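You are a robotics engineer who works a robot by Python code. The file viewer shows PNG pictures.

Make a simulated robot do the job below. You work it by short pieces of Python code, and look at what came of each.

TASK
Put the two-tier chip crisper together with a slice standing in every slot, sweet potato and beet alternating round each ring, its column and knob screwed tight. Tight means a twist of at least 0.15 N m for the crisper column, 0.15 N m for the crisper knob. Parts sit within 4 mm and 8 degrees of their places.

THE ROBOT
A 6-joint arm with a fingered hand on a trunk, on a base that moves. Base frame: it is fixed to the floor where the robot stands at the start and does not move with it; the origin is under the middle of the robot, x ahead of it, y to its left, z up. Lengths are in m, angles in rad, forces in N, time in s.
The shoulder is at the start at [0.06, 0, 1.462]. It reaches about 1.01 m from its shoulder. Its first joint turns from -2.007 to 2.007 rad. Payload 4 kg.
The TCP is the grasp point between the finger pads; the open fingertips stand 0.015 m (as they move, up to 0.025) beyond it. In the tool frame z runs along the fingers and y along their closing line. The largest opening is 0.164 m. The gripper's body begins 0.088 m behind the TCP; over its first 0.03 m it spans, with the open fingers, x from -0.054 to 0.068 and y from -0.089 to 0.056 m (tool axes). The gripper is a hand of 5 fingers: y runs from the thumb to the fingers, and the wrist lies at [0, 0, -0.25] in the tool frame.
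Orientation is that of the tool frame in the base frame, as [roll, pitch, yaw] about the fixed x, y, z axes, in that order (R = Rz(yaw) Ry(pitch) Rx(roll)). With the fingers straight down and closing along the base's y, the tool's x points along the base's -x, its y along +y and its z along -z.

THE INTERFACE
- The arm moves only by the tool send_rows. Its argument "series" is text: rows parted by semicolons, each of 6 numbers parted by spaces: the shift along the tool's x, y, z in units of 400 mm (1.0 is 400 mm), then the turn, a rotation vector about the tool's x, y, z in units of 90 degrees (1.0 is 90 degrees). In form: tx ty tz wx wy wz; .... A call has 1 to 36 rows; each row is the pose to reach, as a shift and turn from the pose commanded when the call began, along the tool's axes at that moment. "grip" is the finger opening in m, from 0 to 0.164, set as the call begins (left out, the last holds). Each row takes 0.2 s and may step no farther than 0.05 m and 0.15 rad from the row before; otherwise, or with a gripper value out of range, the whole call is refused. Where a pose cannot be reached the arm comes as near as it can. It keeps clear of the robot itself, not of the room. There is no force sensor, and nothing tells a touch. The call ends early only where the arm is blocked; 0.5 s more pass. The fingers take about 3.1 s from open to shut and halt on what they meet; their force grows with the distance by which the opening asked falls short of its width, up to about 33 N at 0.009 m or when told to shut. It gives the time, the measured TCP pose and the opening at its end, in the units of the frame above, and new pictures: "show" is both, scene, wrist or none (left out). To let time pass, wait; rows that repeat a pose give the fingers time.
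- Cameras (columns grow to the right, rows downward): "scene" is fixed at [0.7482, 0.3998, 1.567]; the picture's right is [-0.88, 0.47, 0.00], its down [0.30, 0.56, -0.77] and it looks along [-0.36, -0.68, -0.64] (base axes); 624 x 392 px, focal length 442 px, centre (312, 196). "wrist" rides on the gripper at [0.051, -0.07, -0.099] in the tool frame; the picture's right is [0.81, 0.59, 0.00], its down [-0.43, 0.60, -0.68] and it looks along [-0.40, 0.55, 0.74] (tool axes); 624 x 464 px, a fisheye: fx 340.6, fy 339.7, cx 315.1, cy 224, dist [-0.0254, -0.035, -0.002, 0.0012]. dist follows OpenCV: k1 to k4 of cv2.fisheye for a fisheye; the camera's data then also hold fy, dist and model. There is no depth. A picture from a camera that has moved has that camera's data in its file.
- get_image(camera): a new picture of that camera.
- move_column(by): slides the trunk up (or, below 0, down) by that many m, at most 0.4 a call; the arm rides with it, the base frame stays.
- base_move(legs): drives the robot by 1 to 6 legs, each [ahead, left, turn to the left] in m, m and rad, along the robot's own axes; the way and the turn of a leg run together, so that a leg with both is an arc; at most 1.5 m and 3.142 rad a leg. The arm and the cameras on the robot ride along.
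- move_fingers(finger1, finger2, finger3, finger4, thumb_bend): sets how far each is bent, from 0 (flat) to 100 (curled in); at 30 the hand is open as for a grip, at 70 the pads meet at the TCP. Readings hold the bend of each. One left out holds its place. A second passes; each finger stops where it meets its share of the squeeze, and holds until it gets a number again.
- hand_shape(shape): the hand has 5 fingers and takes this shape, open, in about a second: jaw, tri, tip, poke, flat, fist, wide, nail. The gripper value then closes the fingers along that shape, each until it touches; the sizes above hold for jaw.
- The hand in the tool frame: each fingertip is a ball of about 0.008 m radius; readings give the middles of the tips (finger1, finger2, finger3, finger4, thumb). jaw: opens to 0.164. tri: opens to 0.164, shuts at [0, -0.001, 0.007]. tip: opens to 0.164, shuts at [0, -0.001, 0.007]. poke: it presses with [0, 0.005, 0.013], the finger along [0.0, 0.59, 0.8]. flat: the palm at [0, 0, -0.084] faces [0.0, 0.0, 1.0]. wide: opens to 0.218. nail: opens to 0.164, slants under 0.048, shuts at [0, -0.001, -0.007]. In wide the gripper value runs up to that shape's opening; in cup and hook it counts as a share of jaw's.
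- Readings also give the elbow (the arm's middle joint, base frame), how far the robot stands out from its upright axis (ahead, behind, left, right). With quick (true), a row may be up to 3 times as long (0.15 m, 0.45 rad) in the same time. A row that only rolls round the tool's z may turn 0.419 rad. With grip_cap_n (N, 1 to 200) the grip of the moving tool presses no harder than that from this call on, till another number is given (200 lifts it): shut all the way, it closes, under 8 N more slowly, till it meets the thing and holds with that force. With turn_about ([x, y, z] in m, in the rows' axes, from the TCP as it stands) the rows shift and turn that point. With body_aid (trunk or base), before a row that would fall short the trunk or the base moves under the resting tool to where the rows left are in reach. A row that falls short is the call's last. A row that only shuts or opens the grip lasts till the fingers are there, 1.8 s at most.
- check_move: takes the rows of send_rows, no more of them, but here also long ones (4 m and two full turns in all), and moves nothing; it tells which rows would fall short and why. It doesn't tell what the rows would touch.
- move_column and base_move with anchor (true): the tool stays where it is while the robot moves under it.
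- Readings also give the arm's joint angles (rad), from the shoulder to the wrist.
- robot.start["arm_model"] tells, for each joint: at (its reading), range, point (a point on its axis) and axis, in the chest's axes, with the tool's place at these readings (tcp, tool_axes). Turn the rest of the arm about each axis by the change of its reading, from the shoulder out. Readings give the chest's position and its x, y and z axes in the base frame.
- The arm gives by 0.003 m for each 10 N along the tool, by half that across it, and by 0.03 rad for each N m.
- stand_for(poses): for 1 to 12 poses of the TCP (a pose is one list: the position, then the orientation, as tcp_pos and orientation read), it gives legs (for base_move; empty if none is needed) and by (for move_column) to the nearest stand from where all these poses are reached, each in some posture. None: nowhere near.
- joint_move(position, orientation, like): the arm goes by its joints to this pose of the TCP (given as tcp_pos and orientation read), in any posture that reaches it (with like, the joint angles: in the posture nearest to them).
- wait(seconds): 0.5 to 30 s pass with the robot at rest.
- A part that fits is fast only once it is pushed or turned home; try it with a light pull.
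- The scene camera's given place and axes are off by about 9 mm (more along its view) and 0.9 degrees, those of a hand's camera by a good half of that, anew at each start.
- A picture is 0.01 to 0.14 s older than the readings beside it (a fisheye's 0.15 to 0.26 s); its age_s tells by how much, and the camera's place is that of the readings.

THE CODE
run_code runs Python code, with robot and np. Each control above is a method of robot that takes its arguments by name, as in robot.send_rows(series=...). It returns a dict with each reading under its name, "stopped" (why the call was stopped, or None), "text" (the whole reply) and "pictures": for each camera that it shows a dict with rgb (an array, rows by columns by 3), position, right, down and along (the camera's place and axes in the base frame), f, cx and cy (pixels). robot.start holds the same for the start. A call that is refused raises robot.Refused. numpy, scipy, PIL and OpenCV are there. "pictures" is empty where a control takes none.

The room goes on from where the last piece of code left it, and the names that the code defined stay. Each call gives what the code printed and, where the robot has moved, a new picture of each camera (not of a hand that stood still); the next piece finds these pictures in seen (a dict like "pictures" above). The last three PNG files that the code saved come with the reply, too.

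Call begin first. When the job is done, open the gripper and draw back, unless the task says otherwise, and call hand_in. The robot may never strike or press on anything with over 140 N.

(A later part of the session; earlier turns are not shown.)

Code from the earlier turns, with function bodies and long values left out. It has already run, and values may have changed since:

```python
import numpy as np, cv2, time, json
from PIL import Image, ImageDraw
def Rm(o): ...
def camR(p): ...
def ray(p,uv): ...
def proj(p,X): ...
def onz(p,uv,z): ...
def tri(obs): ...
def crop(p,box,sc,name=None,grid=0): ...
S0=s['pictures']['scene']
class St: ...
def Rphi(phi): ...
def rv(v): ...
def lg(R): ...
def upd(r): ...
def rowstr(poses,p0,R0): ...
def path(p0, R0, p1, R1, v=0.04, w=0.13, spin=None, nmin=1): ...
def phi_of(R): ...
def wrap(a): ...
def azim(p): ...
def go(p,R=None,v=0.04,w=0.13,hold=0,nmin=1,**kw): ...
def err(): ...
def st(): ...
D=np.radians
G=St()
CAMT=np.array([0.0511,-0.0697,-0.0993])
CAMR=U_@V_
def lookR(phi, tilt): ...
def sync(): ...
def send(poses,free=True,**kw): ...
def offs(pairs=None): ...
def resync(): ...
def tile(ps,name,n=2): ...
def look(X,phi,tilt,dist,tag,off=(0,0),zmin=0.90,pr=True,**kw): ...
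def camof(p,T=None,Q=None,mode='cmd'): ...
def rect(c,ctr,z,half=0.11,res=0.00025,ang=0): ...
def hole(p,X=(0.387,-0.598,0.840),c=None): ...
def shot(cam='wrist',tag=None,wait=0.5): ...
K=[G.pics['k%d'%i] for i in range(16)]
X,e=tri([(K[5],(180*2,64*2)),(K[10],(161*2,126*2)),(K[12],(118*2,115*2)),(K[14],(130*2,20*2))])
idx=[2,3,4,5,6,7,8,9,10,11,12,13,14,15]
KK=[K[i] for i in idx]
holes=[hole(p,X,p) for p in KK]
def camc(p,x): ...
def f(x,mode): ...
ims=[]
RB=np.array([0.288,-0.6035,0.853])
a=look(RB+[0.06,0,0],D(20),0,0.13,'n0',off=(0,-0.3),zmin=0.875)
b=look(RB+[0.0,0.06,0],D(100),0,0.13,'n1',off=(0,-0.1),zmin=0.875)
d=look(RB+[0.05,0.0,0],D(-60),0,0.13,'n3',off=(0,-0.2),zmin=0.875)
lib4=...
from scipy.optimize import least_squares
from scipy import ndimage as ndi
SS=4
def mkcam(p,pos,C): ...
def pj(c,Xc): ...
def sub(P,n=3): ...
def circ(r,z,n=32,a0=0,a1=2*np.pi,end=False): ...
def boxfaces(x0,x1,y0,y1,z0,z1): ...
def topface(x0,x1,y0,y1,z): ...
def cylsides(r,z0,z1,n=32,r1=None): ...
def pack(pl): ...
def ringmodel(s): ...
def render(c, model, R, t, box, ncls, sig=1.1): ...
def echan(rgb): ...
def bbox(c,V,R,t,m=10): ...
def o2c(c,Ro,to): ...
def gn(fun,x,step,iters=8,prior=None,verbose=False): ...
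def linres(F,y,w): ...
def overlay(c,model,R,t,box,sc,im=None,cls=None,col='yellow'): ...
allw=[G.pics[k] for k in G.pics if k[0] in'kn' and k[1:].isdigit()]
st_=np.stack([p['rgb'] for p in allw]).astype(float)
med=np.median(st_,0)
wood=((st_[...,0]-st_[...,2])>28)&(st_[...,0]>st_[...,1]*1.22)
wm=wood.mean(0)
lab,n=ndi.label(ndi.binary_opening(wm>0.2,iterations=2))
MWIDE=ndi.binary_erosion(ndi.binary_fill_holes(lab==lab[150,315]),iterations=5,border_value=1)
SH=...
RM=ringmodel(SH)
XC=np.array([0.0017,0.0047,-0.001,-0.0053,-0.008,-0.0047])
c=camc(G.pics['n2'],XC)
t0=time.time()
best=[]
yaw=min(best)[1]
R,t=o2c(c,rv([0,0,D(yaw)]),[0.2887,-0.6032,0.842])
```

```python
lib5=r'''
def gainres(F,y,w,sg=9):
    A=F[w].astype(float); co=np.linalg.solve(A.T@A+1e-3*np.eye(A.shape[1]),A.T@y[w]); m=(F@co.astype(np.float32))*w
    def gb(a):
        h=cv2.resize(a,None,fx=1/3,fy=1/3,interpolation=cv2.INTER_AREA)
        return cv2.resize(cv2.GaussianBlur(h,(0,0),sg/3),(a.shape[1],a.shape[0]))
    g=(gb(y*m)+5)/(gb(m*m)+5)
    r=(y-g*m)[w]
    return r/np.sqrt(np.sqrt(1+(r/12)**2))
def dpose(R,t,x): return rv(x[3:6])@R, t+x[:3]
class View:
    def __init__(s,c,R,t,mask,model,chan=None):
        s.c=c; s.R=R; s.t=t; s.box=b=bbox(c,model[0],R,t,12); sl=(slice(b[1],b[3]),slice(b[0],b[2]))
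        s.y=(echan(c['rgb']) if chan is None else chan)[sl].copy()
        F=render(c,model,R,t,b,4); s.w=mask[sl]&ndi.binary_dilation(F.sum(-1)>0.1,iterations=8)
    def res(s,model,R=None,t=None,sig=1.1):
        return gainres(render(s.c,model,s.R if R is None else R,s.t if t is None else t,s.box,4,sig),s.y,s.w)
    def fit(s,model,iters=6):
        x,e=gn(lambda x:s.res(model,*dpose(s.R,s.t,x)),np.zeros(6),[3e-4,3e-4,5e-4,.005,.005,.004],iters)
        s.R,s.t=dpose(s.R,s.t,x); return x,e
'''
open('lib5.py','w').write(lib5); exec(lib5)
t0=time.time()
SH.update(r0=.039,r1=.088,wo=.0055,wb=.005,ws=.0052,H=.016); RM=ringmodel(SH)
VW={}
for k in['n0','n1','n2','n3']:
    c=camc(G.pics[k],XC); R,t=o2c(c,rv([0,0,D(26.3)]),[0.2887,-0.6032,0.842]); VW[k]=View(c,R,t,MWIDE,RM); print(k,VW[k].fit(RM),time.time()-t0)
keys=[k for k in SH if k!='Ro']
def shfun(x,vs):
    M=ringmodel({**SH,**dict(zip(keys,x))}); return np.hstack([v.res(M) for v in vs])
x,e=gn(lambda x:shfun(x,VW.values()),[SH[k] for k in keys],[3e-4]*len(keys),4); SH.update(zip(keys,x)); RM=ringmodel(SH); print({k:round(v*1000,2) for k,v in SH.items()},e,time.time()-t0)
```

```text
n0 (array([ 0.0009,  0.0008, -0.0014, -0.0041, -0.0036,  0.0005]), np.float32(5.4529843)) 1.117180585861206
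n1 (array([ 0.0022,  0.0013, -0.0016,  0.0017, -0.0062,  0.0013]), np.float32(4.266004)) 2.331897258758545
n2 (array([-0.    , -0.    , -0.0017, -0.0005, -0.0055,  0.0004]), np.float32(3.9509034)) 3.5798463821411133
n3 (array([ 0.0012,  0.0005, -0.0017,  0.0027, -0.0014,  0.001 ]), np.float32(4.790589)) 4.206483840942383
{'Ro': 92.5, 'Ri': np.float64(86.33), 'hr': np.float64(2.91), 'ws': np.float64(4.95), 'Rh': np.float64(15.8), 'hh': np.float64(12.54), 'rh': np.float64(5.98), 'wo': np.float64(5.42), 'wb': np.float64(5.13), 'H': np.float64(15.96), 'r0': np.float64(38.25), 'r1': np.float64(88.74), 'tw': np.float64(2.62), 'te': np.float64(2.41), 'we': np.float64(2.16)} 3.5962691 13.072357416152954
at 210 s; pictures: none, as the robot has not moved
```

```python
t0=time.time()
for k in['k%d'%i for i in range(2,16)]:
    c=camc(G.pics[k],XC); R,t=o2c(c,rv([0,0,D(26.3)]),[0.2887,-0.6032,0.842]); VW[k]=View(c,R,t,MWIDE,RM)
for rep in range(2):
    for k,v in VW.items(): x,e=v.fit(RM,5)
    sel=[VW[k] for k in['n0','n1','n2','n3','k5','k6','k9','k11','k13']]
    x,e=gn(lambda x:shfun(x,sel),[SH[k] for k in keys],[3e-4]*len(keys),2); SH.update(zip(keys,x)); RM=ringmodel(SH); print({k:round(float(v)*1000,2) for k,v in SH.items()},e,time.time()-t0)
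def toolof(p,mode):
    if mode=='cmd': return p['cp'],p['cR']
    if mode=='rd': return p['tp'],p['tR']
    R=camR(p)@CAMR.T; return p['position']-R@CAMT,R
def hf(x,mode,raw=False):
    out=[]
    for k,v in VW.items():
        P,R=toolof(G.pics[k],mode); C=R@CAMR@rv(x[7:10]); pos=P+R@(CAMT+x[4:7])
        dp=pos+C@v.t*(1+x[10])-x[:3]; dr=lg(C@v.R@rv([0,0,-x[3]]))
        out.append(np.r_[dp/0.0006,dr/0.003])
    return np.array(out) if raw else np.r_[np.hstack(out),x[4:7]/.005,x[7:10]/.01]
for mode in['cmd','rd','cam']:
    o=least_squares(hf,[.2887,-.6032,.842,D(26.3)]+[0]*7,args=(mode,)); r_=hf(o.x,mode,True)
    print(mode,o.x,r_.std(0)*([.6]*3+[.172]*3),np.sqrt(np.diag(np.linalg.inv(o.jac.T@o.jac))))
print((r_*([.6]*3+[.172]*3)).round(2))
```

```text
{'Ro': 92.5, 'Ri': 86.23, 'hr': 2.96, 'ws': 4.96, 'Rh': 15.82, 'hh': 12.46, 'rh': 5.94, 'wo': 5.42, 'wb': 5.2, 'H': 15.96, 'r0': 38.22, 'r1': 88.73, 'tw': 2.58, 'te': 2.4, 'we': 2.15} 3.691053 19.94747233390808
{'Ro': 92.5, 'Ri': 86.23, 'hr': 2.96, 'ws': 4.96, 'Rh': 15.82, 'hh': 12.46, 'rh': 5.94, 'wo': 5.42, 'wb': 5.2, 'H': 15.96, 'r0': 38.22, 'r1': 88.73, 'tw': 2.58, 'te': 2.4, 'we': 2.15} 3.6851273 27.996719121932983
cmd [ 0.2868 -0.6039  0.842   0.4594 -0.0008  0.0013 -0.005  -0.0047 -0.0023 -0.0048  0.0321] [0.6529 0.7743 0.675  0.1349 0.1497 0.1769] [0.0002 0.0002 0.0009 0.0024 0.0003 0.0003 0.001  0.0007 0.0015 0.0019 0.0024]
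rd [ 0.2865 -0.6038  0.8396  0.4606 -0.0001  0.0006 -0.0044 -0.0044 -0.0022 -0.0061  0.0399] [0.4965 0.5271 0.5347 0.0833 0.0772 0.0813] [0.0002 0.0002 0.0009 0.0024 0.0003 0.0003 0.001  0.0007 0.0015 0.0019 0.0024]
cam [ 0.288  -0.603   0.8411  0.4556 -0.0003  0.0019 -0.0052 -0.0058 -0.0052 -0.0017  0.0322] [0.6238 0.4801 0.5706 0.0768 0.0974 0.0751] [0.0002 0.0002 0.0009 0.0024 0.0003 0.0003 0.001  0.0007 0.0015 0.0019 0.0024]
[[-0.47  0.27 -0.54  0.08 -0.13  0.1 ]
 [-0.29  0.43 -0.15 -0.14  0.02 -0.14]
 [ 0.9  -0.09 -0.84  0.08 -0.02 -0.07]
 [-0.06 -0.76 -0.68  0.04 -0.03  0.06]
 [-0.57  0.5   0.46 -0.04  0.01 -0.13]
 [ 0.08  0.87  0.96  0.04 -0.14 -0.1 ]
 [-1.49 -0.9  -0.92 -0.1   0.1   0.1 ]
 [ 0.58 -0.33  0.72  0.02 -0.02  0.04]
 [-0.51 -0.23  0.24 -0.06 -0.15  0.01]
 [ 0.38 -0.32  0.62 -0.14 -0.13  0.1 ]
 [-0.81  0.82 -0.33  0.02  0.12 -0.05]
 [ 0.06  0.31 -0.18  0.06 -0.02  0.01]
 [ 0.81 -0.1   0.07  0.02 -0.21  0.04]
 [ 0.42 -0.07  1.01 -0.02 -0.07  0.04]
 [-0.44 -0.43 -0.43 -0.05  0.    0.06]
 [ 0.83 -0.1  -0.14  0.16  0.12 -0.01]
 [ 0.43  0.39  0.22 -0.02  0.13 -0.06]
 [ 0.14 -0.27 -0.08  0.05 -0.03  0.01]]
at 210 s; pictures: none, as the robot has not moved
```

```python
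_toolof=toolof
def toolof(p,mode='fu'):
    if mode!='fu': return _toolof(p,mode)
    a,A=_toolof(p,'rd'); b,B=_toolof(p,'cam'); R=A@rv(lg(A.T@B)/2)
    return (a+b)/2,R
o=least_squares(hf,[.2887,-.6032,.842,D(26.3)]+[0]*7,args=('fu',)); r_=hf(o.x,'fu',True); print(o.x,r_.std(0)*([.6]*3+[.172]*3))
HT=CAMT+o.x[4:7]; HR=CAMR@rv(o.x[7:10]); ZT=o.x[2]; sc_=1+o.x[10]
SH={k:float(v*sc_) for k,v in SH.items()}; RM=ringmodel(SH); print(SH,HT)
for v in VW.values(): v.t=v.t*sc_
def cam(p):
    P,R=toolof(p); c=mkcam(p,P+R@HT,R@HR); c['P']=P; c['R']=R; return c
go([0.36,-0.68,0.99],D(0))
T=np.array([0.545,-0.75,0.87])
U=np.array([np.cos(-.279),np.sin(-.279),0]); V=np.array([-U[1],U[0],0]); Z=np.array([0,0,1.])
a=look(T+V*0.05,D(20),0,0.18,'t1',off=(0,-0.2),zmin=0.925)
b=look(T-V*0.05,D(20),0,0.18,'t2',off=(0,-0.2),zmin=0.925)
c=look(T-V*0.07,D(110),0,0.18,'t3',off=(0,0),zmin=0.925)
d=look(T+V*0.07,D(-70),0,0.18,'t4',off=(0,0),zmin=0.925)
tile([a,b,c,d],'a.png')
crop(d,(180,90,460,330),4.5,'b.png',20)
```

```text
[ 0.2872 -0.6034  0.8403  0.4581 -0.0002  0.0013 -0.0048 -0.0051 -0.0037 -0.0039  0.0361] [0.4063 0.3823 0.4355 0.0642 0.0783 0.0729]
{'Ro': 0.09583629103865693, 'Ri': 0.08934155377986602, 'hr': 0.003062441739956624, 'ws': 0.00513395147328318, 'Rh': 0.016392049309101347, 'hh': 0.012912779928394178, 'rh': 0.0061584025988793605, 'wo': 0.005618168591498998, 'wb': 0.005382648401346383, 'H': 0.01654035468338226, 'r0': 0.0396022997940861, 'r1': 0.09193053244727144, 'tw': 0.0026693465088261947, 'te': 0.0024838179836838893, 'we': 0.002224481144833081} [ 0.0509 -0.0684 -0.1041]
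t1 d 0.183 e [-1.4 -1.9  2.2] [ 0.08 -0.07 -0.28] cam [-0.5 -1.8  1.7] [ 0.1   0.08 -0.23] [ 0.06  1.01  0.    1.37  0.    0.76 -0.68]
t2 d 0.183 e [ 1.1 -2.3 -0.7] [ 0.08 -0.07 -0.28] cam [ 3.2 -3.  -3.3] [ 0.08  0.03 -0.19] [ 0.21  1.05  0.    1.3   0.    0.79 -0.83]
t3 d 0.210 e [ 0.5  0.7 -0.4] [ 0.14 -0.31  0.09] cam [ 2.8  0.7 -0.2] [ 0.07 -0.14  0.04] [ 0.32  1.12  0.    1.15  0.01  0.86 -2.52]
t4 d 0.210 e [ 1.6 -0.9  1.2] [0.05 0.14 0.28] cam [ 2.1 -0.5  0.4] [0.24 0.15 0.27] [-0.07  1.04  0.    1.31  0.    0.79  1.01]
at 227 s; pictures: scene, wrist, a.png, b.png
```

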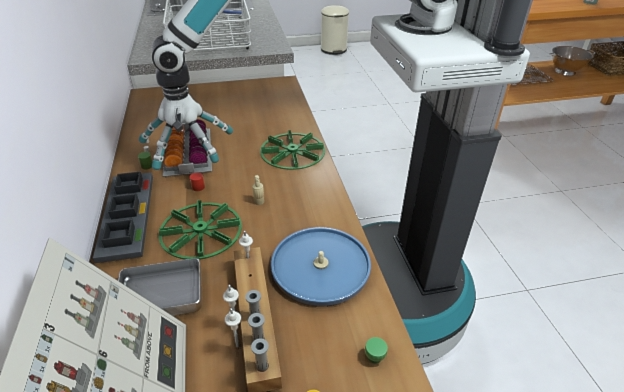

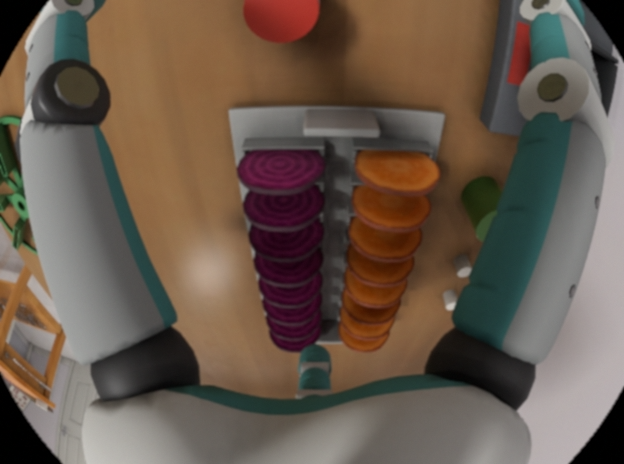

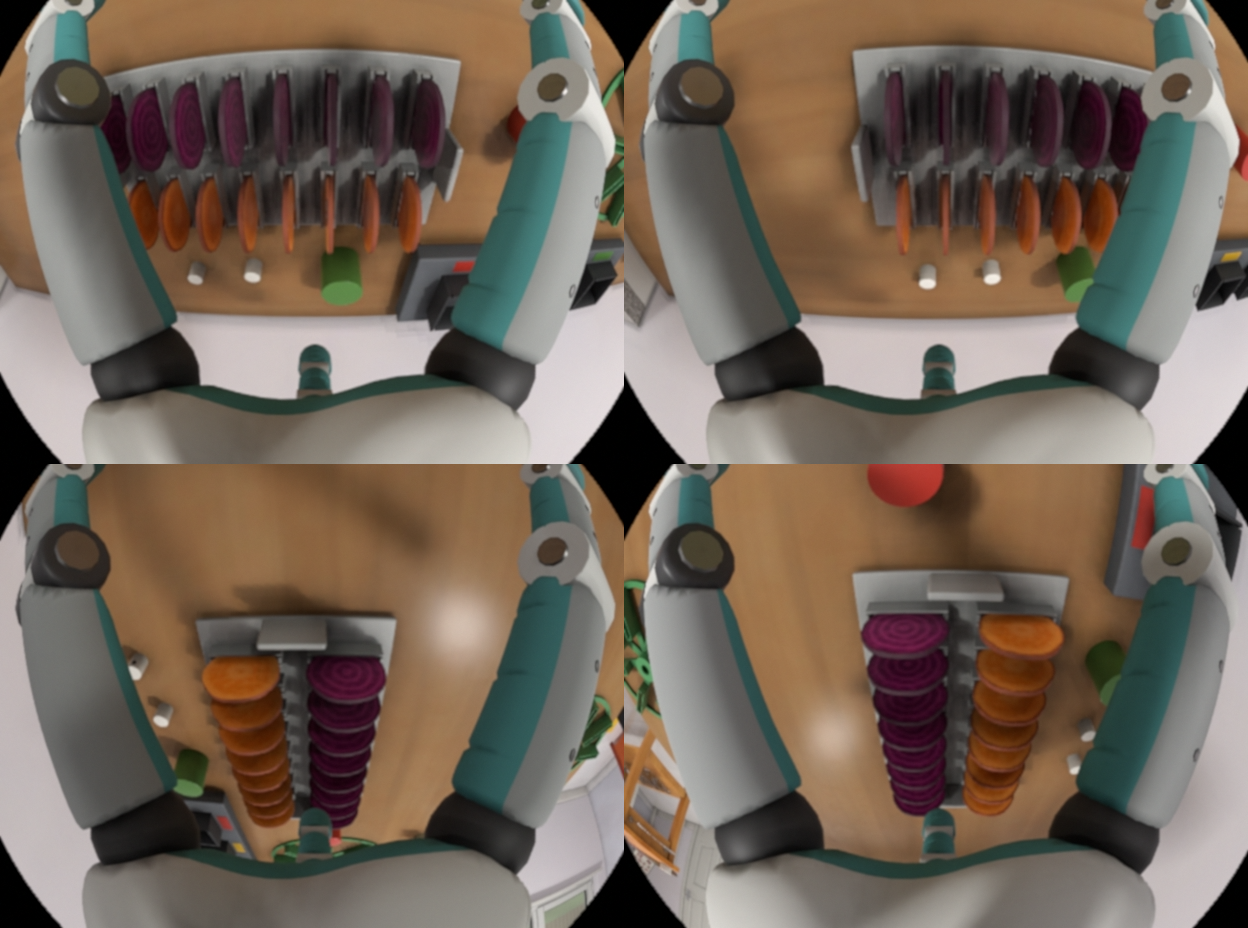

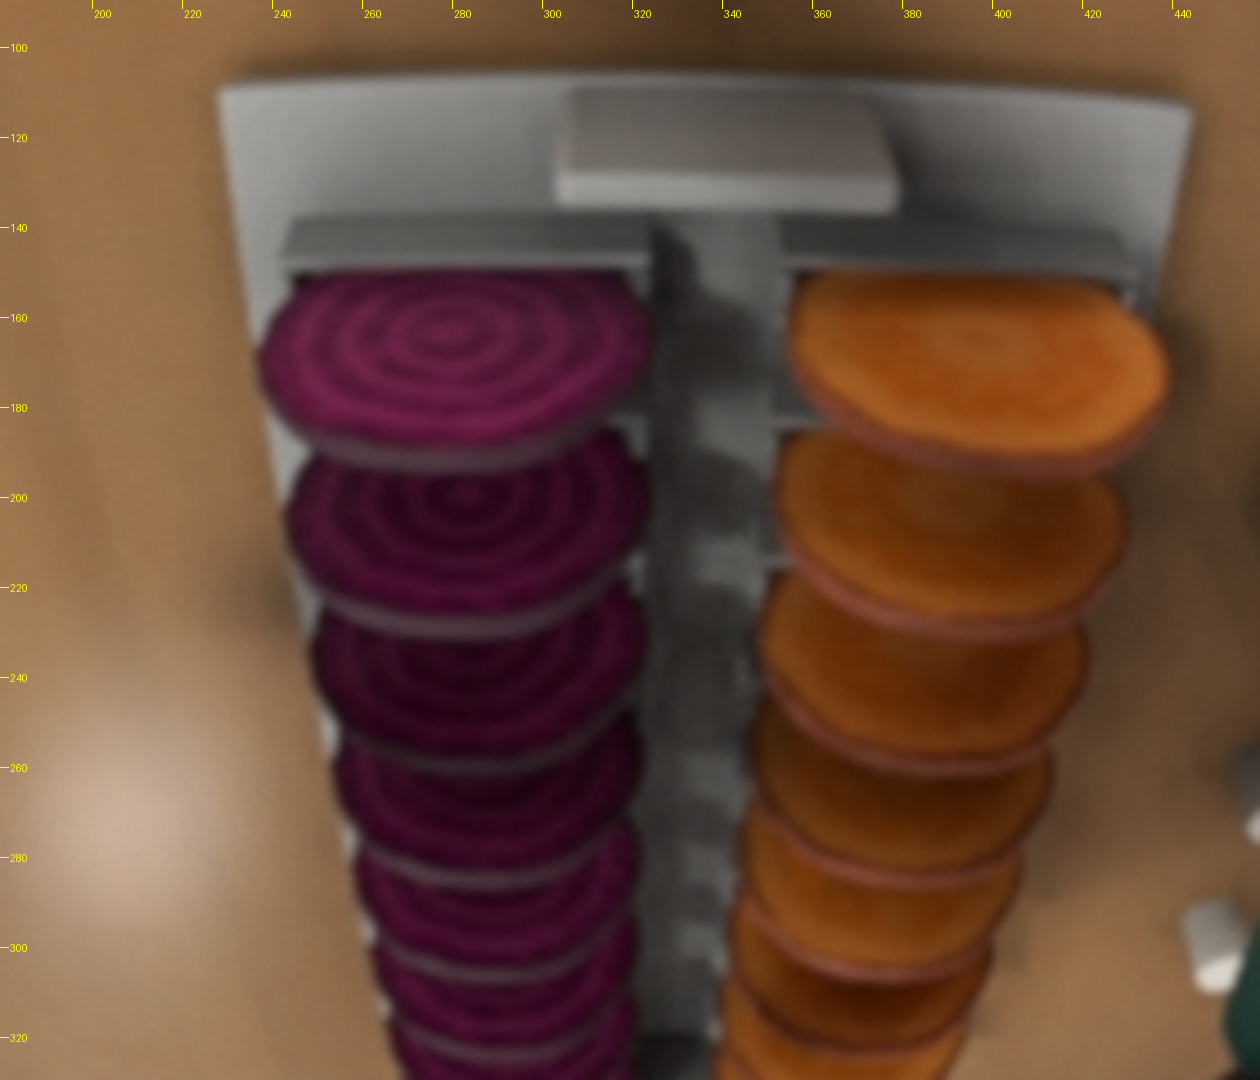

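```python
def masks(rgb):
    a=rgb.astype(np.float32)+2; S_=a.sum(-1); r,g,b=a[...,0]/S_,a[...,1]/S_,a[...,2]/S_
    mP=np.clip(((r+b)/2-g-0.025)/0.07,0,1)*np.clip((b-g+0.01)/0.03,0,1)
    mO=np.clip((r-g-0.15)/0.06,0,1)*np.clip((g-b+0.01)/0.03,0,1)
    return mP,mO
def discpolys(c,n,Rd,th,k1,k2=None,N=28):
    n=n/np.linalg.norm(n); a=np.cross(n,[0,0,1.]) if abs(n[2])<.9 else np.cross(n,[1.,0,0]); a/=np.linalg.norm(a); b=np.cross(n,a)
    an=np.linspace(0,2*np.pi,N,endpoint=False); ring=Rd*(np.cos(an)[:,None]*a+np.sin(an)[:,None]*b)
    A=c+ring+n*th/2; B=c+ring-n*th/2
    return [(k2 or k1,np.array([A[i],A[(i+1)%N],B[(i+1)%N],B[i]])) for i in range(N)]+[(k1,A),(k1,B)]
TV=[cam(G.pics[k]) for k in['t1','t2','t3','t4']]
print(tri([(TV[3],(281,191)),(TV[0],(440,135))]),tri([(TV[3],(404,192)),(TV[0],(420,222))]),tri([(TV[2],(349,234)),(TV[1],(266,135))]))
tile([np.dstack([m[0],m[1],m[0]*0]).__mul__(255).astype(np.uint8) for m in[masks(c['rgb']) for c in TV]],'a.png')
```

```text
(array([ 0.5568, -0.6417,  0.891 ]), [[-5.6, -3.4], [-3.5, 5.6]]) (array([ 0.6172, -0.6575,  0.8897]), [[-7.8, -6.6], [-3.4, 8.1]]) (array([ 0.5071, -0.8164,  0.8911]), [[0.8, -0.6], [0.6, 1.1]])
at 227 s; pictures: a.png
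```

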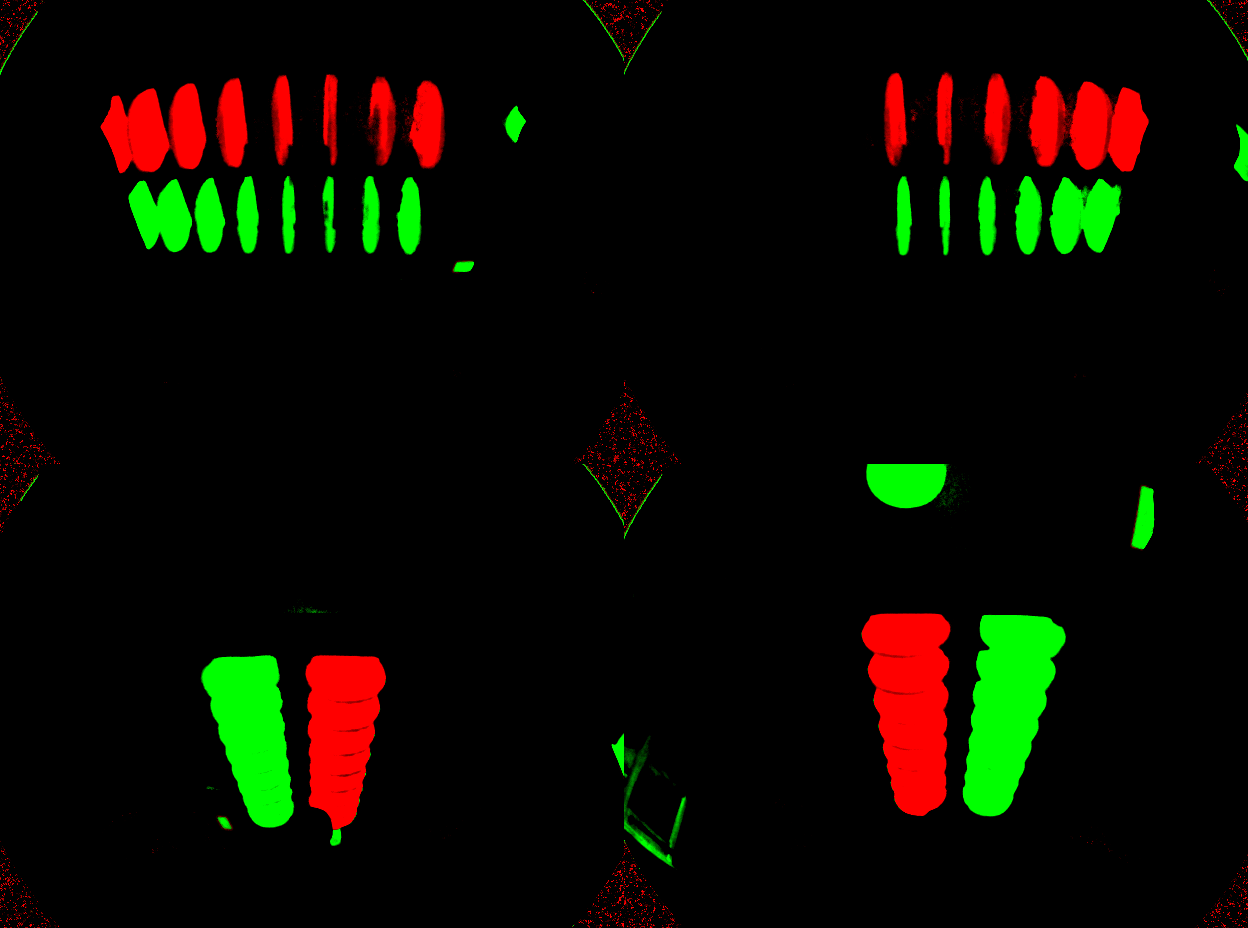

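```python
def traymodel(x,campos,present=None):
    x0,y0,z0,yaw,pitch,row,Rd,th,zw=x[:9]
    u=np.array([np.cos(yaw),np.sin(yaw),0]); v=np.array([-u[1],u[0],0]); items=[]
    for j in range(2):
        for i in range(8):
            c=np.array([x0,y0,z0])+u*row*j-v*pitch*i
            pl=discpolys(c,v,Rd,th,j+1)
            sg=np.sign((campos-c)@v); su=np.sign((campos-c)@u)
            w=c+v*sg*0.003; 
            pl.append((0,sub([w+u*.024+Z*(zw-z0),w-u*.024+Z*(zw-z0),w-u*.024-Z*.025,w+u*.024-Z*.025])))
            items.append((-abs((campos-c)@v)-0.01*abs((campos-c)@u),pl))
    items.sort(key=lambda a:a[0]); return pack([p for _,pl in items for p in pl])
TM=[np.dstack(masks(c['rgb'])) for c in TV]
def tf(x):
    out=[]
    for c,m in zip(TV,TM):
        R,t=o2c(c,np.eye(3),[0,0,0]); b=(120,60,500,370); F=render(c,traymodel(x,c['position']),R,t,b,2,0.8)
        out.append(((F-m[60:370,120:500])*MWIDE[60:370,120:500,None]).ravel())
    return np.hstack(out)
t0=time.time()
x,e=gn(tf,[.5568,-.6417,.868,-.279,.026,.062,.023,.003,.857],[4e-4,4e-4,4e-4,.003,1e-4,4e-4,3e-4,3e-4,5e-4],10); print(x,e,time.time()-t0); TRAY=x
ims=[]
for c in TV:
    R,t=o2c(c,np.eye(3),[0,0,0]); M=traymodel(x,c['position']); M=pack([(k,M[0][M[1][i]:M[1][i+1]]) for i,k in enumerate(M[2]) if M[1][i+1]-M[1][i]==28])
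    ims.append(overlay(c,M,R,t,(180,60,480,340),2.2))
tile(ims,'a.png')
```

```text
[ 0.558  -0.6418  0.8693 -0.2761  0.026   0.0662  0.0243  0.0033  0.8551] 0.06748502 15.640940427780151
at 227 s; pictures: a.png
```

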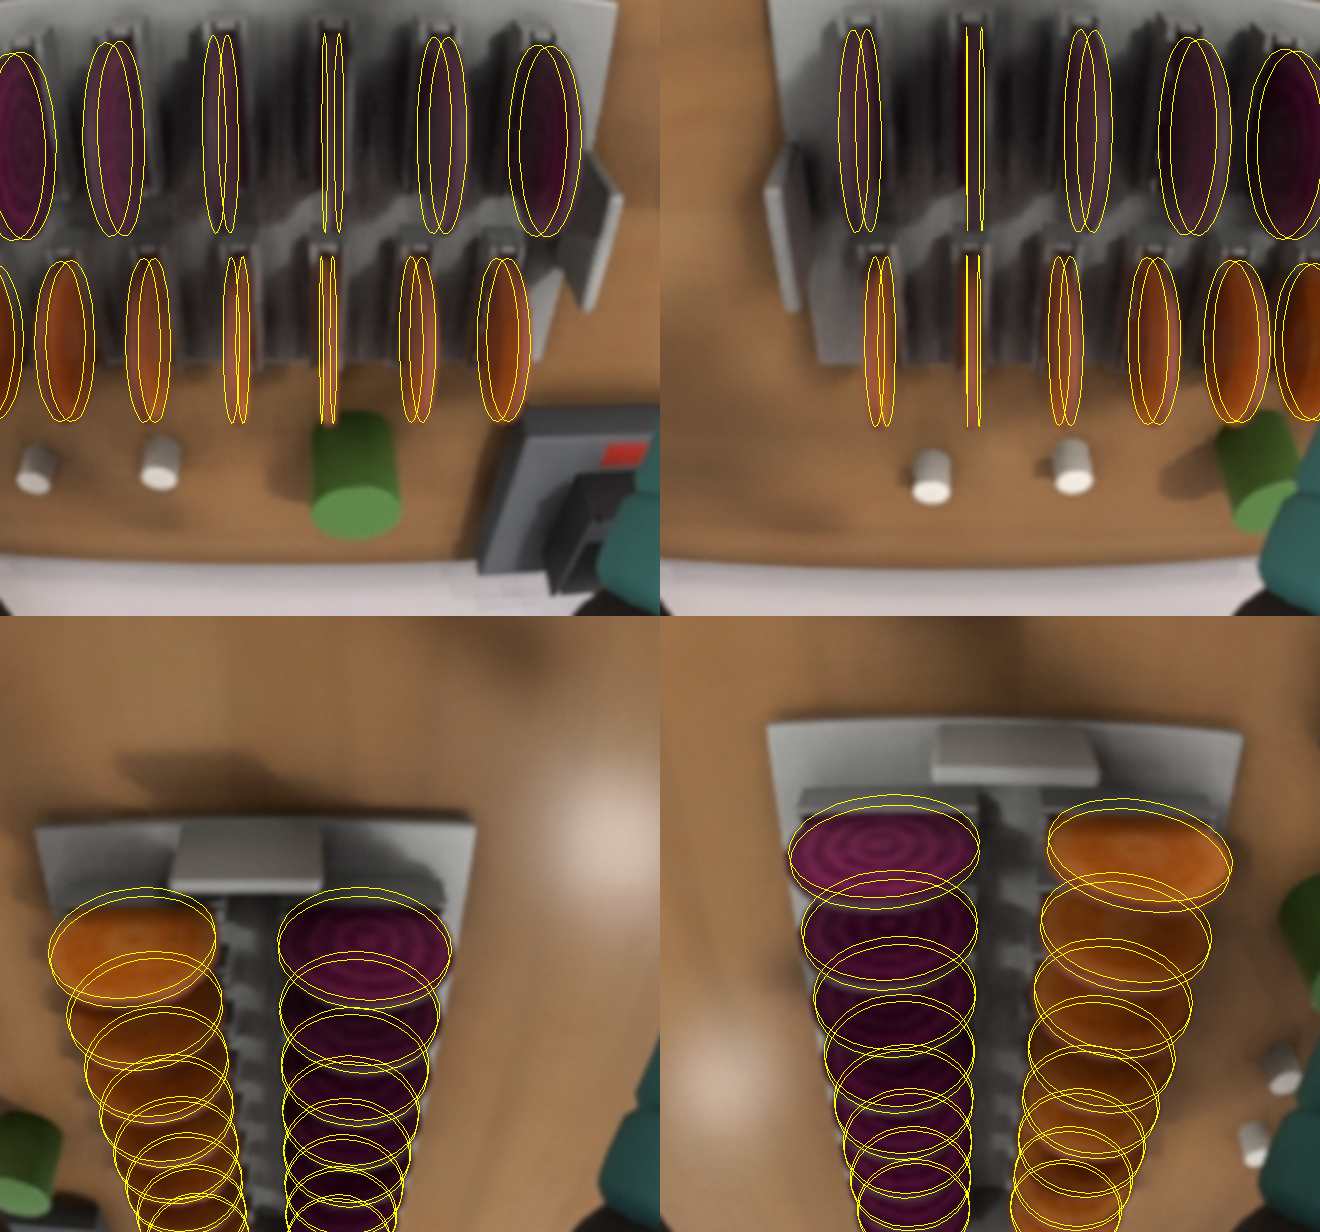

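```python
def toolcam(p): return mkcam(p,HT,HR)
def rectplane(c,o,e1,e2,r1,r2,res=0.0002,grid=0.01):
    a=np.arange(r1[0],r1[1],res); b=np.arange(r2[0],r2[1],res); A,B=np.meshgrid(a,b)
    X=np.array(o)+A[...,None]*np.array(e1)+B[...,None]*np.array(e2)
    uv=proj(c,X.reshape(-1,3)).reshape(A.shape+(2,)).astype(np.float32)
    im=Image.fromarray(cv2.remap(c['rgb'],uv[...,0],uv[...,1],cv2.INTER_CUBIC)); d=ImageDraw.Draw(im)
    if grid:
        for g in np.arange(np.ceil(r1[0]/grid)*grid,r1[1],grid):
            x=(g-r1[0])/res; d.text((x+2,2),'%d'%round(g*1000),fill='yellow')
            for h in np.arange(np.ceil(r2[0]/grid)*grid,r2[1],grid):
                y=(h-r2[0])/res; d.line([x-2,y,x+2,y],fill='yellow'); d.line([x,y-2,x,y+2],fill='yellow')
        for h in np.arange(np.ceil(r2[0]/grid)*grid,r2[1],grid): d.text((2,(h-r2[0])/res),'%d'%round(h*1000),fill='yellow')
    return im
ims=[]
for k in['tip20','tri20','nail20','jaw20']:
    p=G.pics[k]; im=rectplane(toolcam(p),[0.0,0,0],[0,1,0],[0,0,1],(-.08,.04),(-.09,.03)); d=ImageDraw.Draw(im)
    t=p['tips'][4]; x,y=(t[1]+.08)/.0002,(t[2]+.09)/.0002; d.ellipse([x-40,y-40,x+40,y+40],outline='red'); ims.append(im)
tile(ims,'a.png')
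```

```text
at 227 s; pictures: a.png
```

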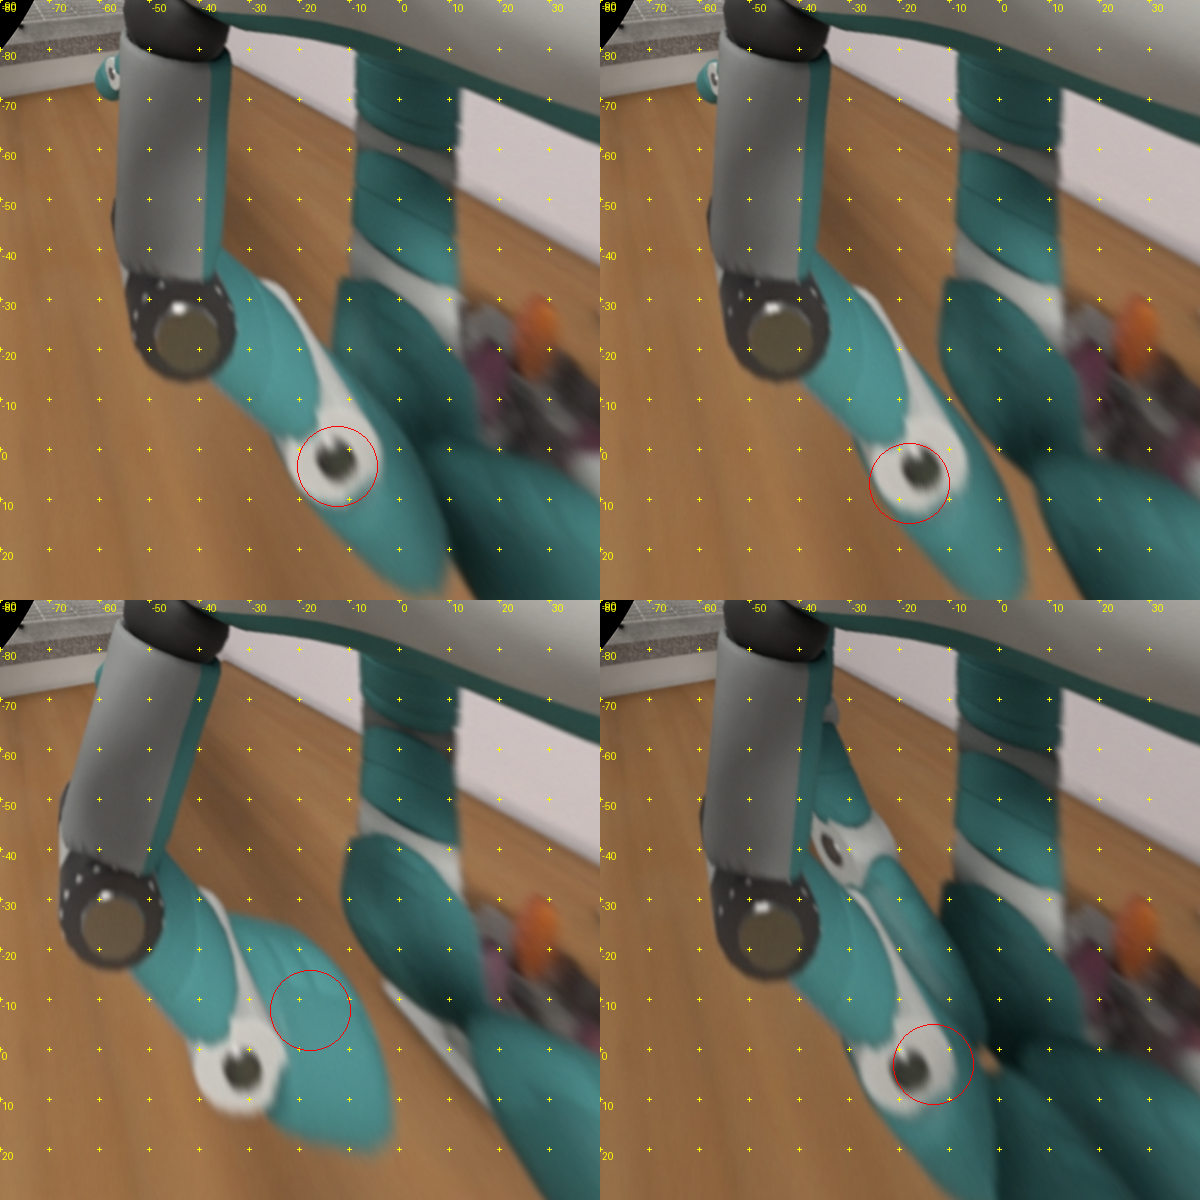

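```python
go([0.48,-0.62,1.03],D(20))
go([0.40,-0.30,1.03],D(60))
BS=np.array([0.42,-0.16,0.86])
a=look(BS,D(60),0,0.2,'s1',off=(0,-0.2),zmin=0.99)
b=look(BS,D(130),0,0.2,'s2',off=(0,-0.2),zmin=0.99)
c=look(BS,D(190),0,0.2,'s3',off=(0,-0.2),zmin=1.0)
d=look(BS,D(0),0,0.2,'s4',off=(0,-0.1),zmin=0.99)
tile([a,b,c,d],'a.png')
tile([crop(p,(275,120,355,210),7,grid=10) for p in(a,b,c)]+[crop(d,(275,150,355,240),7,grid=10)],'b.png')
```

```text
s1 d 0.269 e [-0.7 -0.1  2.8] [ 0.02 -0.14 -0.17] cam [ 1.6 -0.9  2.3] [-0.   -0.08 -0.17] [-0.92  0.66  0.    1.84  0.    0.63 -0.4 ]
s2 d 0.269 e [ 0.2 -3.   0.9] [ 0.03  0.02 -0.15] cam [1.2 0.  0.5] [-0.16 -0.03 -0.14] [-0.81  0.72  0.    1.74  0.    0.68 -1.73]
s3 d 0.281 e [0.8 0.8 0.1] [0.05 0.04 0.19] cam [ 2.   2.8 -0.3] [-0.05 -0.09  0.15] [-0.81  0.83  0.    1.5   0.    0.81 -2.78]
s4 d 0.287 e [-0.8  0.4 -0.5] [-0.17 -0.09 -0.05] cam [-0.9  1.1 -1.3] [-0.18  0.02 -0.04] [-1.05  0.73  0.    1.72 -0.    0.69  0.78]
at 246 s; pictures: scene, wrist, a.png, b.png
```

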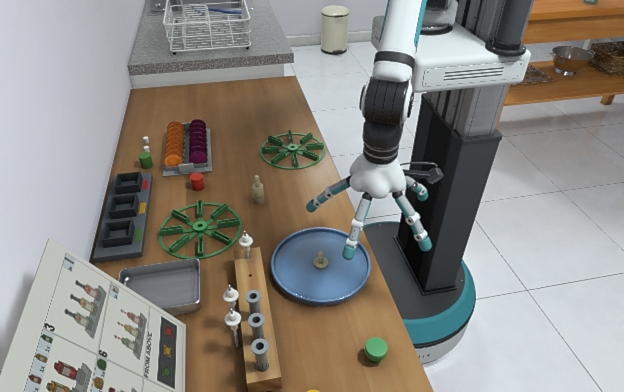

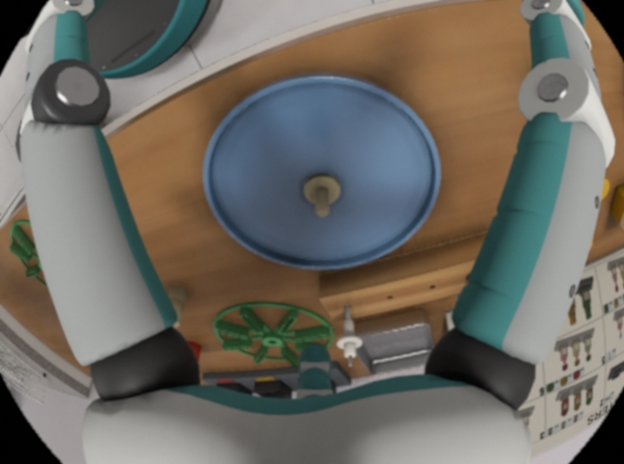

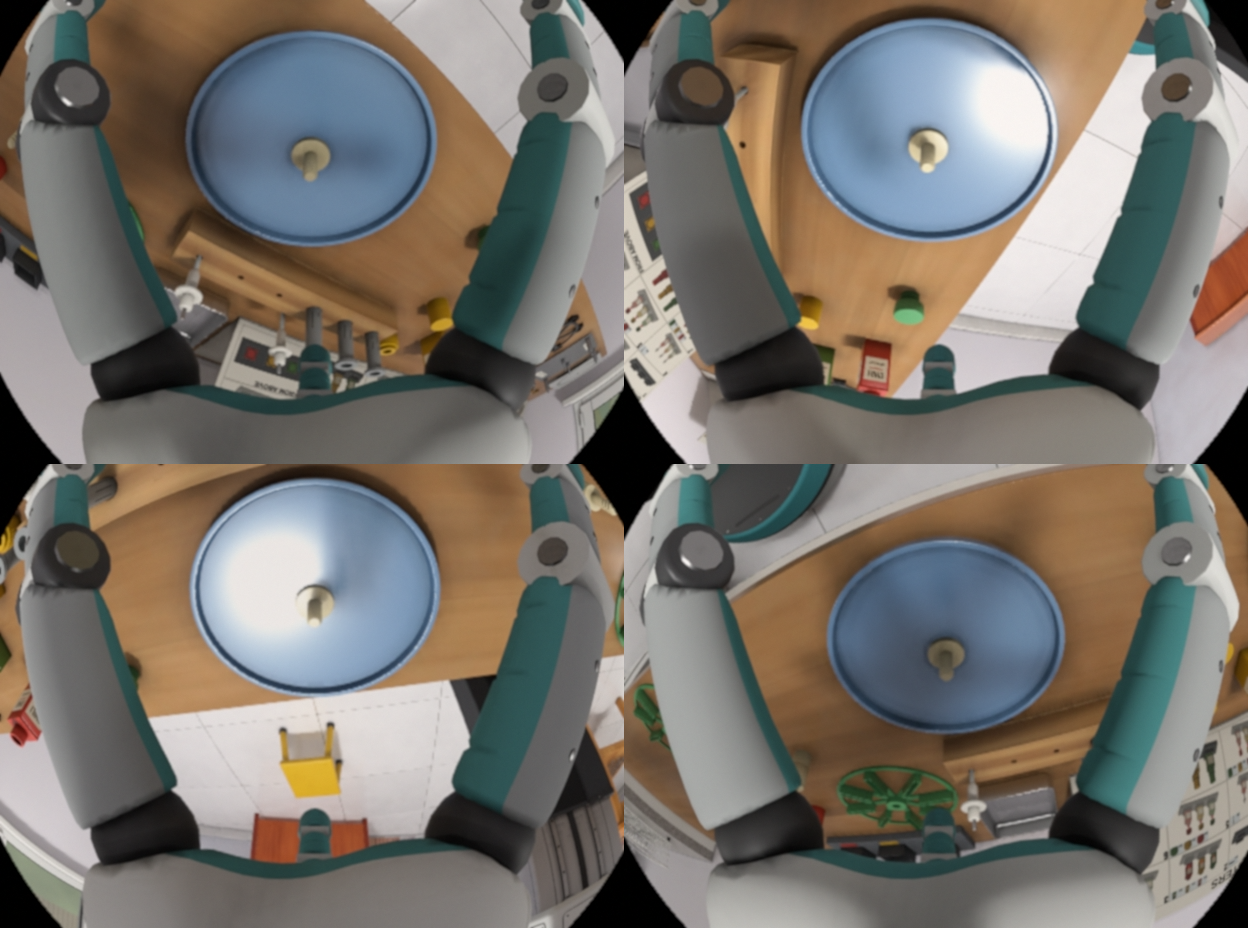

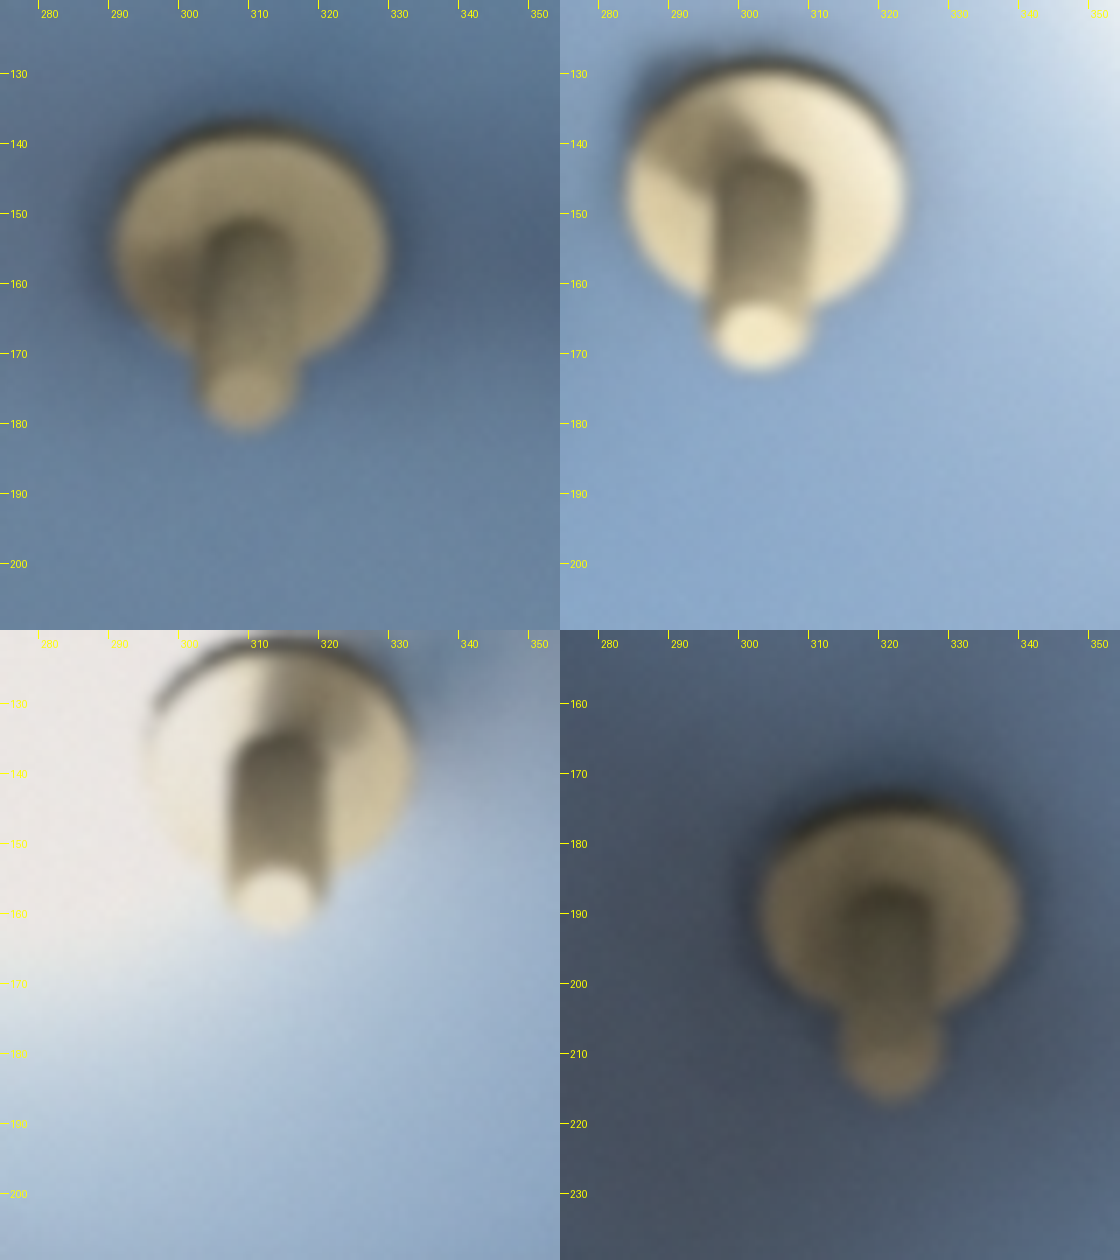

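```python
SV=[cam(G.pics[k]) for k in['s1','s2','s3','s4']]
def px(x,y,x0,y0,sc): return (x0+x/sc-.5,y0+y/sc-.5)
top=[px(247,400,275,120,7),px(758-560,336,275,120,7),px(275,899-630,275,120,7),px(892-560,1078-630,275,150,7)]
col=[px(251,252,275,120,7),px(766-560,192,275,120,7),px(280,760-630,275,120,7),px(891-560,916-630,275,150,7)]
print('top',tri(list(zip(SV,top)))); print('collar',tri(list(zip(SV,col))))
Xt=tri(list(zip(SV,top)))[0]
for c,w1,w2,w3 in zip(SV[:3],[275,279,275],[105,104,100],[80,79,78]):
    d_=np.linalg.norm(Xt-c['position']); print('collar dia',w1/7/340.6*(d_+.02),'stud',w2/7/340.6*(d_+.005),'tip',w3/7/340.6*d_)
print('pump top',tri([(SV[0],(181,319)),(SV[3],(351,364))]),tri([(SV[0],(181,319)),(S0,(244.5,231))]))
print('pump foot',tri([(SV[0],(199,257)),(SV[3],(347,307)),(SV[1],(120,91))]))
print('hole2',tri([(SV[0],(241,277)),(SV[3],(391,297)),(SV[1],(118,145))]))
print('tube top',tri([(SV[0],(313,352)),(S0,(253.5,296))]))
print('rack corner',tri([(SV[0],(187,229)),(SV[3],(321,298)),(SV[1],(157,61))]))
print('knob top',tri([(SV[1],(285,316)),(S0,(376,347))]))
ims=[rect(c,Xt,z,0.125,0.0004) for c in SV[:2] for z in(0.855,0.862)]; tile(ims,'a.png')
```

```text
top (array([ 0.4306, -0.1616,  0.8859]), [[-0.2, -0.4], [-0.1, 0.4], [0.3, -0.0], [0.4, 0.0]])
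collar (array([ 0.4308, -0.1616,  0.855 ]), [[-0.2, -0.4], [-0.1, 0.0], [-0.1, 0.2], [0.2, 0.1]])
collar dia 0.03203398073631892 stud 0.01157055733809826 tip 0.008647891573651579
collar dia 0.03170808276330389 stud 0.01116519286035094 tip 0.008315578248284574
collar dia 0.031973411923175946 stud 0.010997553394275357 tip 0.008414514766400644
pump top (array([ 0.5733, -0.2251,  0.9514]), [[0.2, -1.0], [0.3, 0.8]]) (array([ 0.5707, -0.2239,  0.9526]), [[1.4, -0.8], [-0.5, -0.6]])
pump foot (array([ 0.57  , -0.2243,  0.8795]), [[0.1, -0.2], [0.3, 0.4], [0.4, -0.4]])
hole2 (array([ 0.5852, -0.1751,  0.8773]), [[0.2, -0.0], [-0.2, -0.0], [-0.2, -0.0]])
tube top (array([ 0.6109, -0.0794,  0.9341]), [[0.1, -0.0], [-0.0, -0.0]])
rack corner (array([ 0.5395, -0.2422,  0.8749]), [[0.9, -0.1], [-1.7, -0.6], [-2.4, 1.3]])
knob top (array([0.4458, 0.0736, 0.867 ]), [[-1.4, -0.6], [1.1, -0.4]])
at 246 s; pictures: a.png
```

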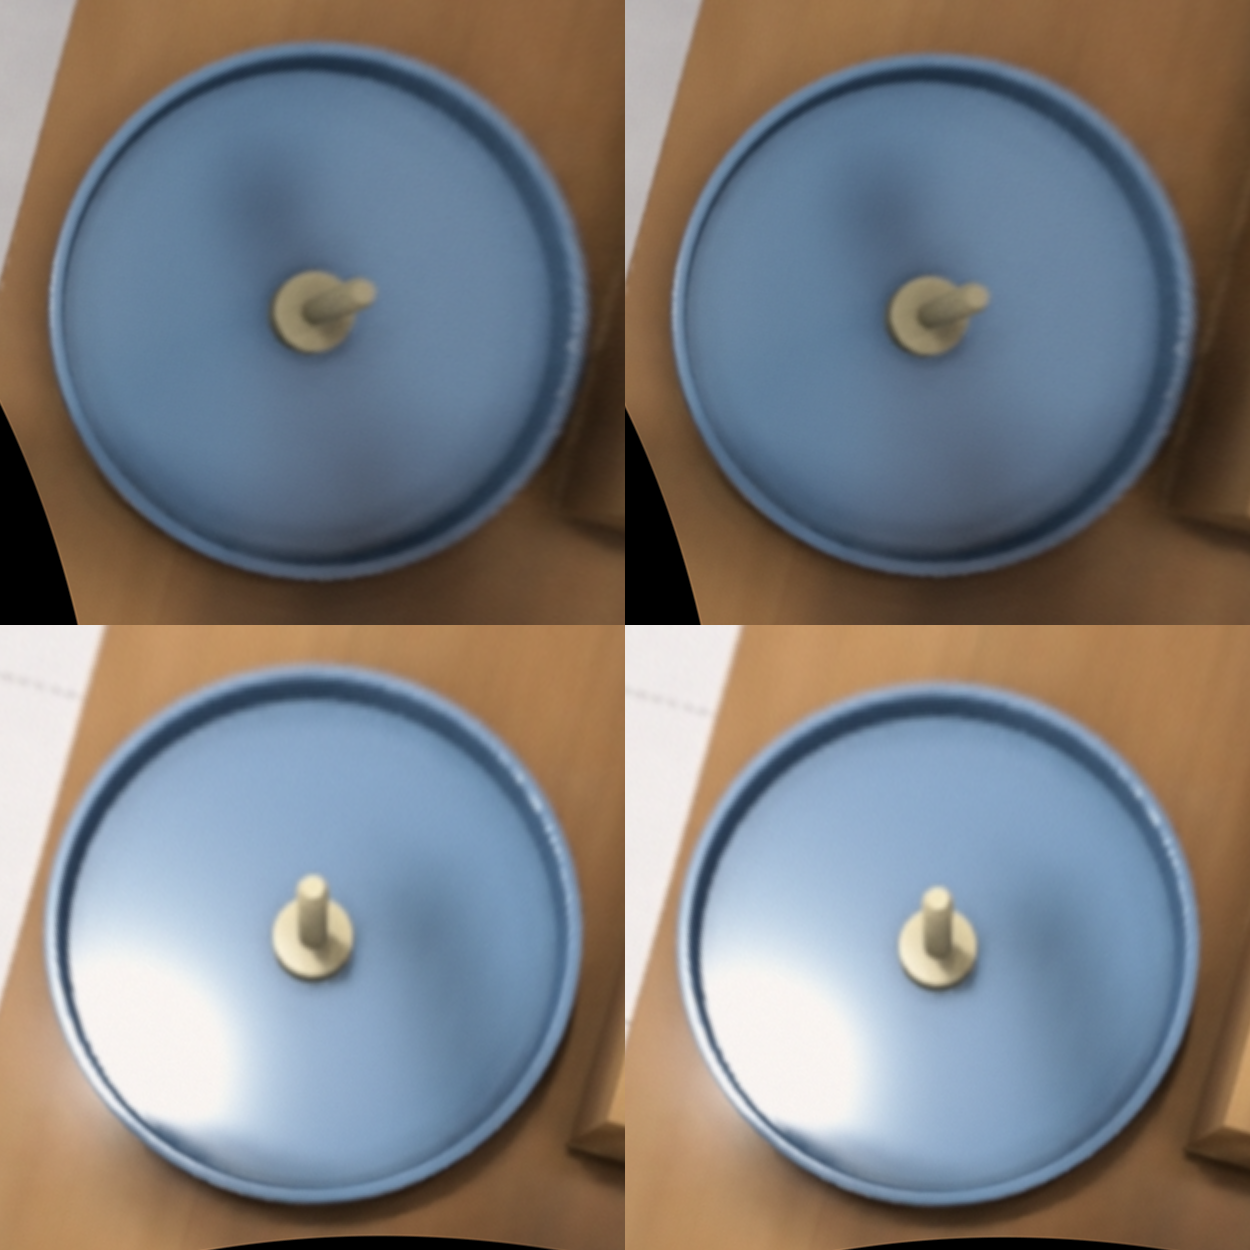

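```python
def ringfit(p,X,yaw=None,mask=None,dof=4,chan=None,rng=None):
    # ring level: fit x,y,z,yaw in world with the fused camera
    c=cam(p); mask=MWIDE if mask is None else mask; X=np.array(X,float)
    R,t=o2c(c,rv([0,0,yaw or 0]),X); v=View(c,R,t,mask,RM,chan)
    if yaw is None:
        b=v.box; v.w=mask[b[1]:b[3],b[0]:b[2]]
        yaw=min((v.res(RM,*o2c(c,rv([0,0,a]),X),sig=2.5).std(),a) for a in D(np.arange(0,45,3.)))[1]
    x=np.r_[X,yaw]
    for sig,stp in((2.5,3),(1.1,1)):
        f=lambda x:v.res(RM,*o2c(c,rv([0,0,x[3]]),x[:3]),sig=sig)
        x,e=gn(f,x,np.array([3e-4,3e-4,3e-4,.003])*stp,6)
        v=View(c,*o2c(c,rv([0,0,x[3]]),x[:3]),mask,RM,chan)
    return x,e,v
go([0.45,-0.38,1.03],D(20))
RA=np.array([0.635,-0.385,0.845])
a=look(RA,D(-20),0,0.25,'a1',off=(0,-0.2),zmin=0.975)
Xa=onz(cam(a),hole(a,RA+[0,0,.008],cam(a)),ZT+.0129)[0]; print(Xa)
x,e,v=ringfit(a,[Xa[0],Xa[1],ZT]); print(x,e,np.degrees(x[3])); RAx=x
xs,e=gn(lambda x:shfun(x,[v]),[SH[k] for k in keys],[3e-4]*len(keys),2); print({k:round(float(q)*1000,1) for k,q in zip(keys,xs)})
overlay(v.c,RM,v.R,v.t,v.box,3.5,cls=[2,4]).save('a.png')
```

```text
a1 d 0.271 e [-1.1  0.4 -1.9] [-0.06 -0.32 -0.04] cam [-0.2 -0.3 -3.6] [ 0.08 -0.15  0.02] [-0.51  1.02  0.    1.21 -0.    0.91  0.59]
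[ 0.6262 -0.3953  0.8532]
[ 0.6264 -0.3953  0.8403  0.5163] 3.4142706 29.580931776609237
{'Ri': 89.2, 'hr': 3.1, 'ws': 5.1, 'Rh': 16.5, 'hh': 12.7, 'rh': 6.1, 'wo': 5.7, 'wb': 5.3, 'H': 16.4, 'r0': 39.7, 'r1': 91.9, 'tw': 2.5, 'te': 2.3, 'we': 2.4}
at 250 s; pictures: scene, wrist, a.png
```

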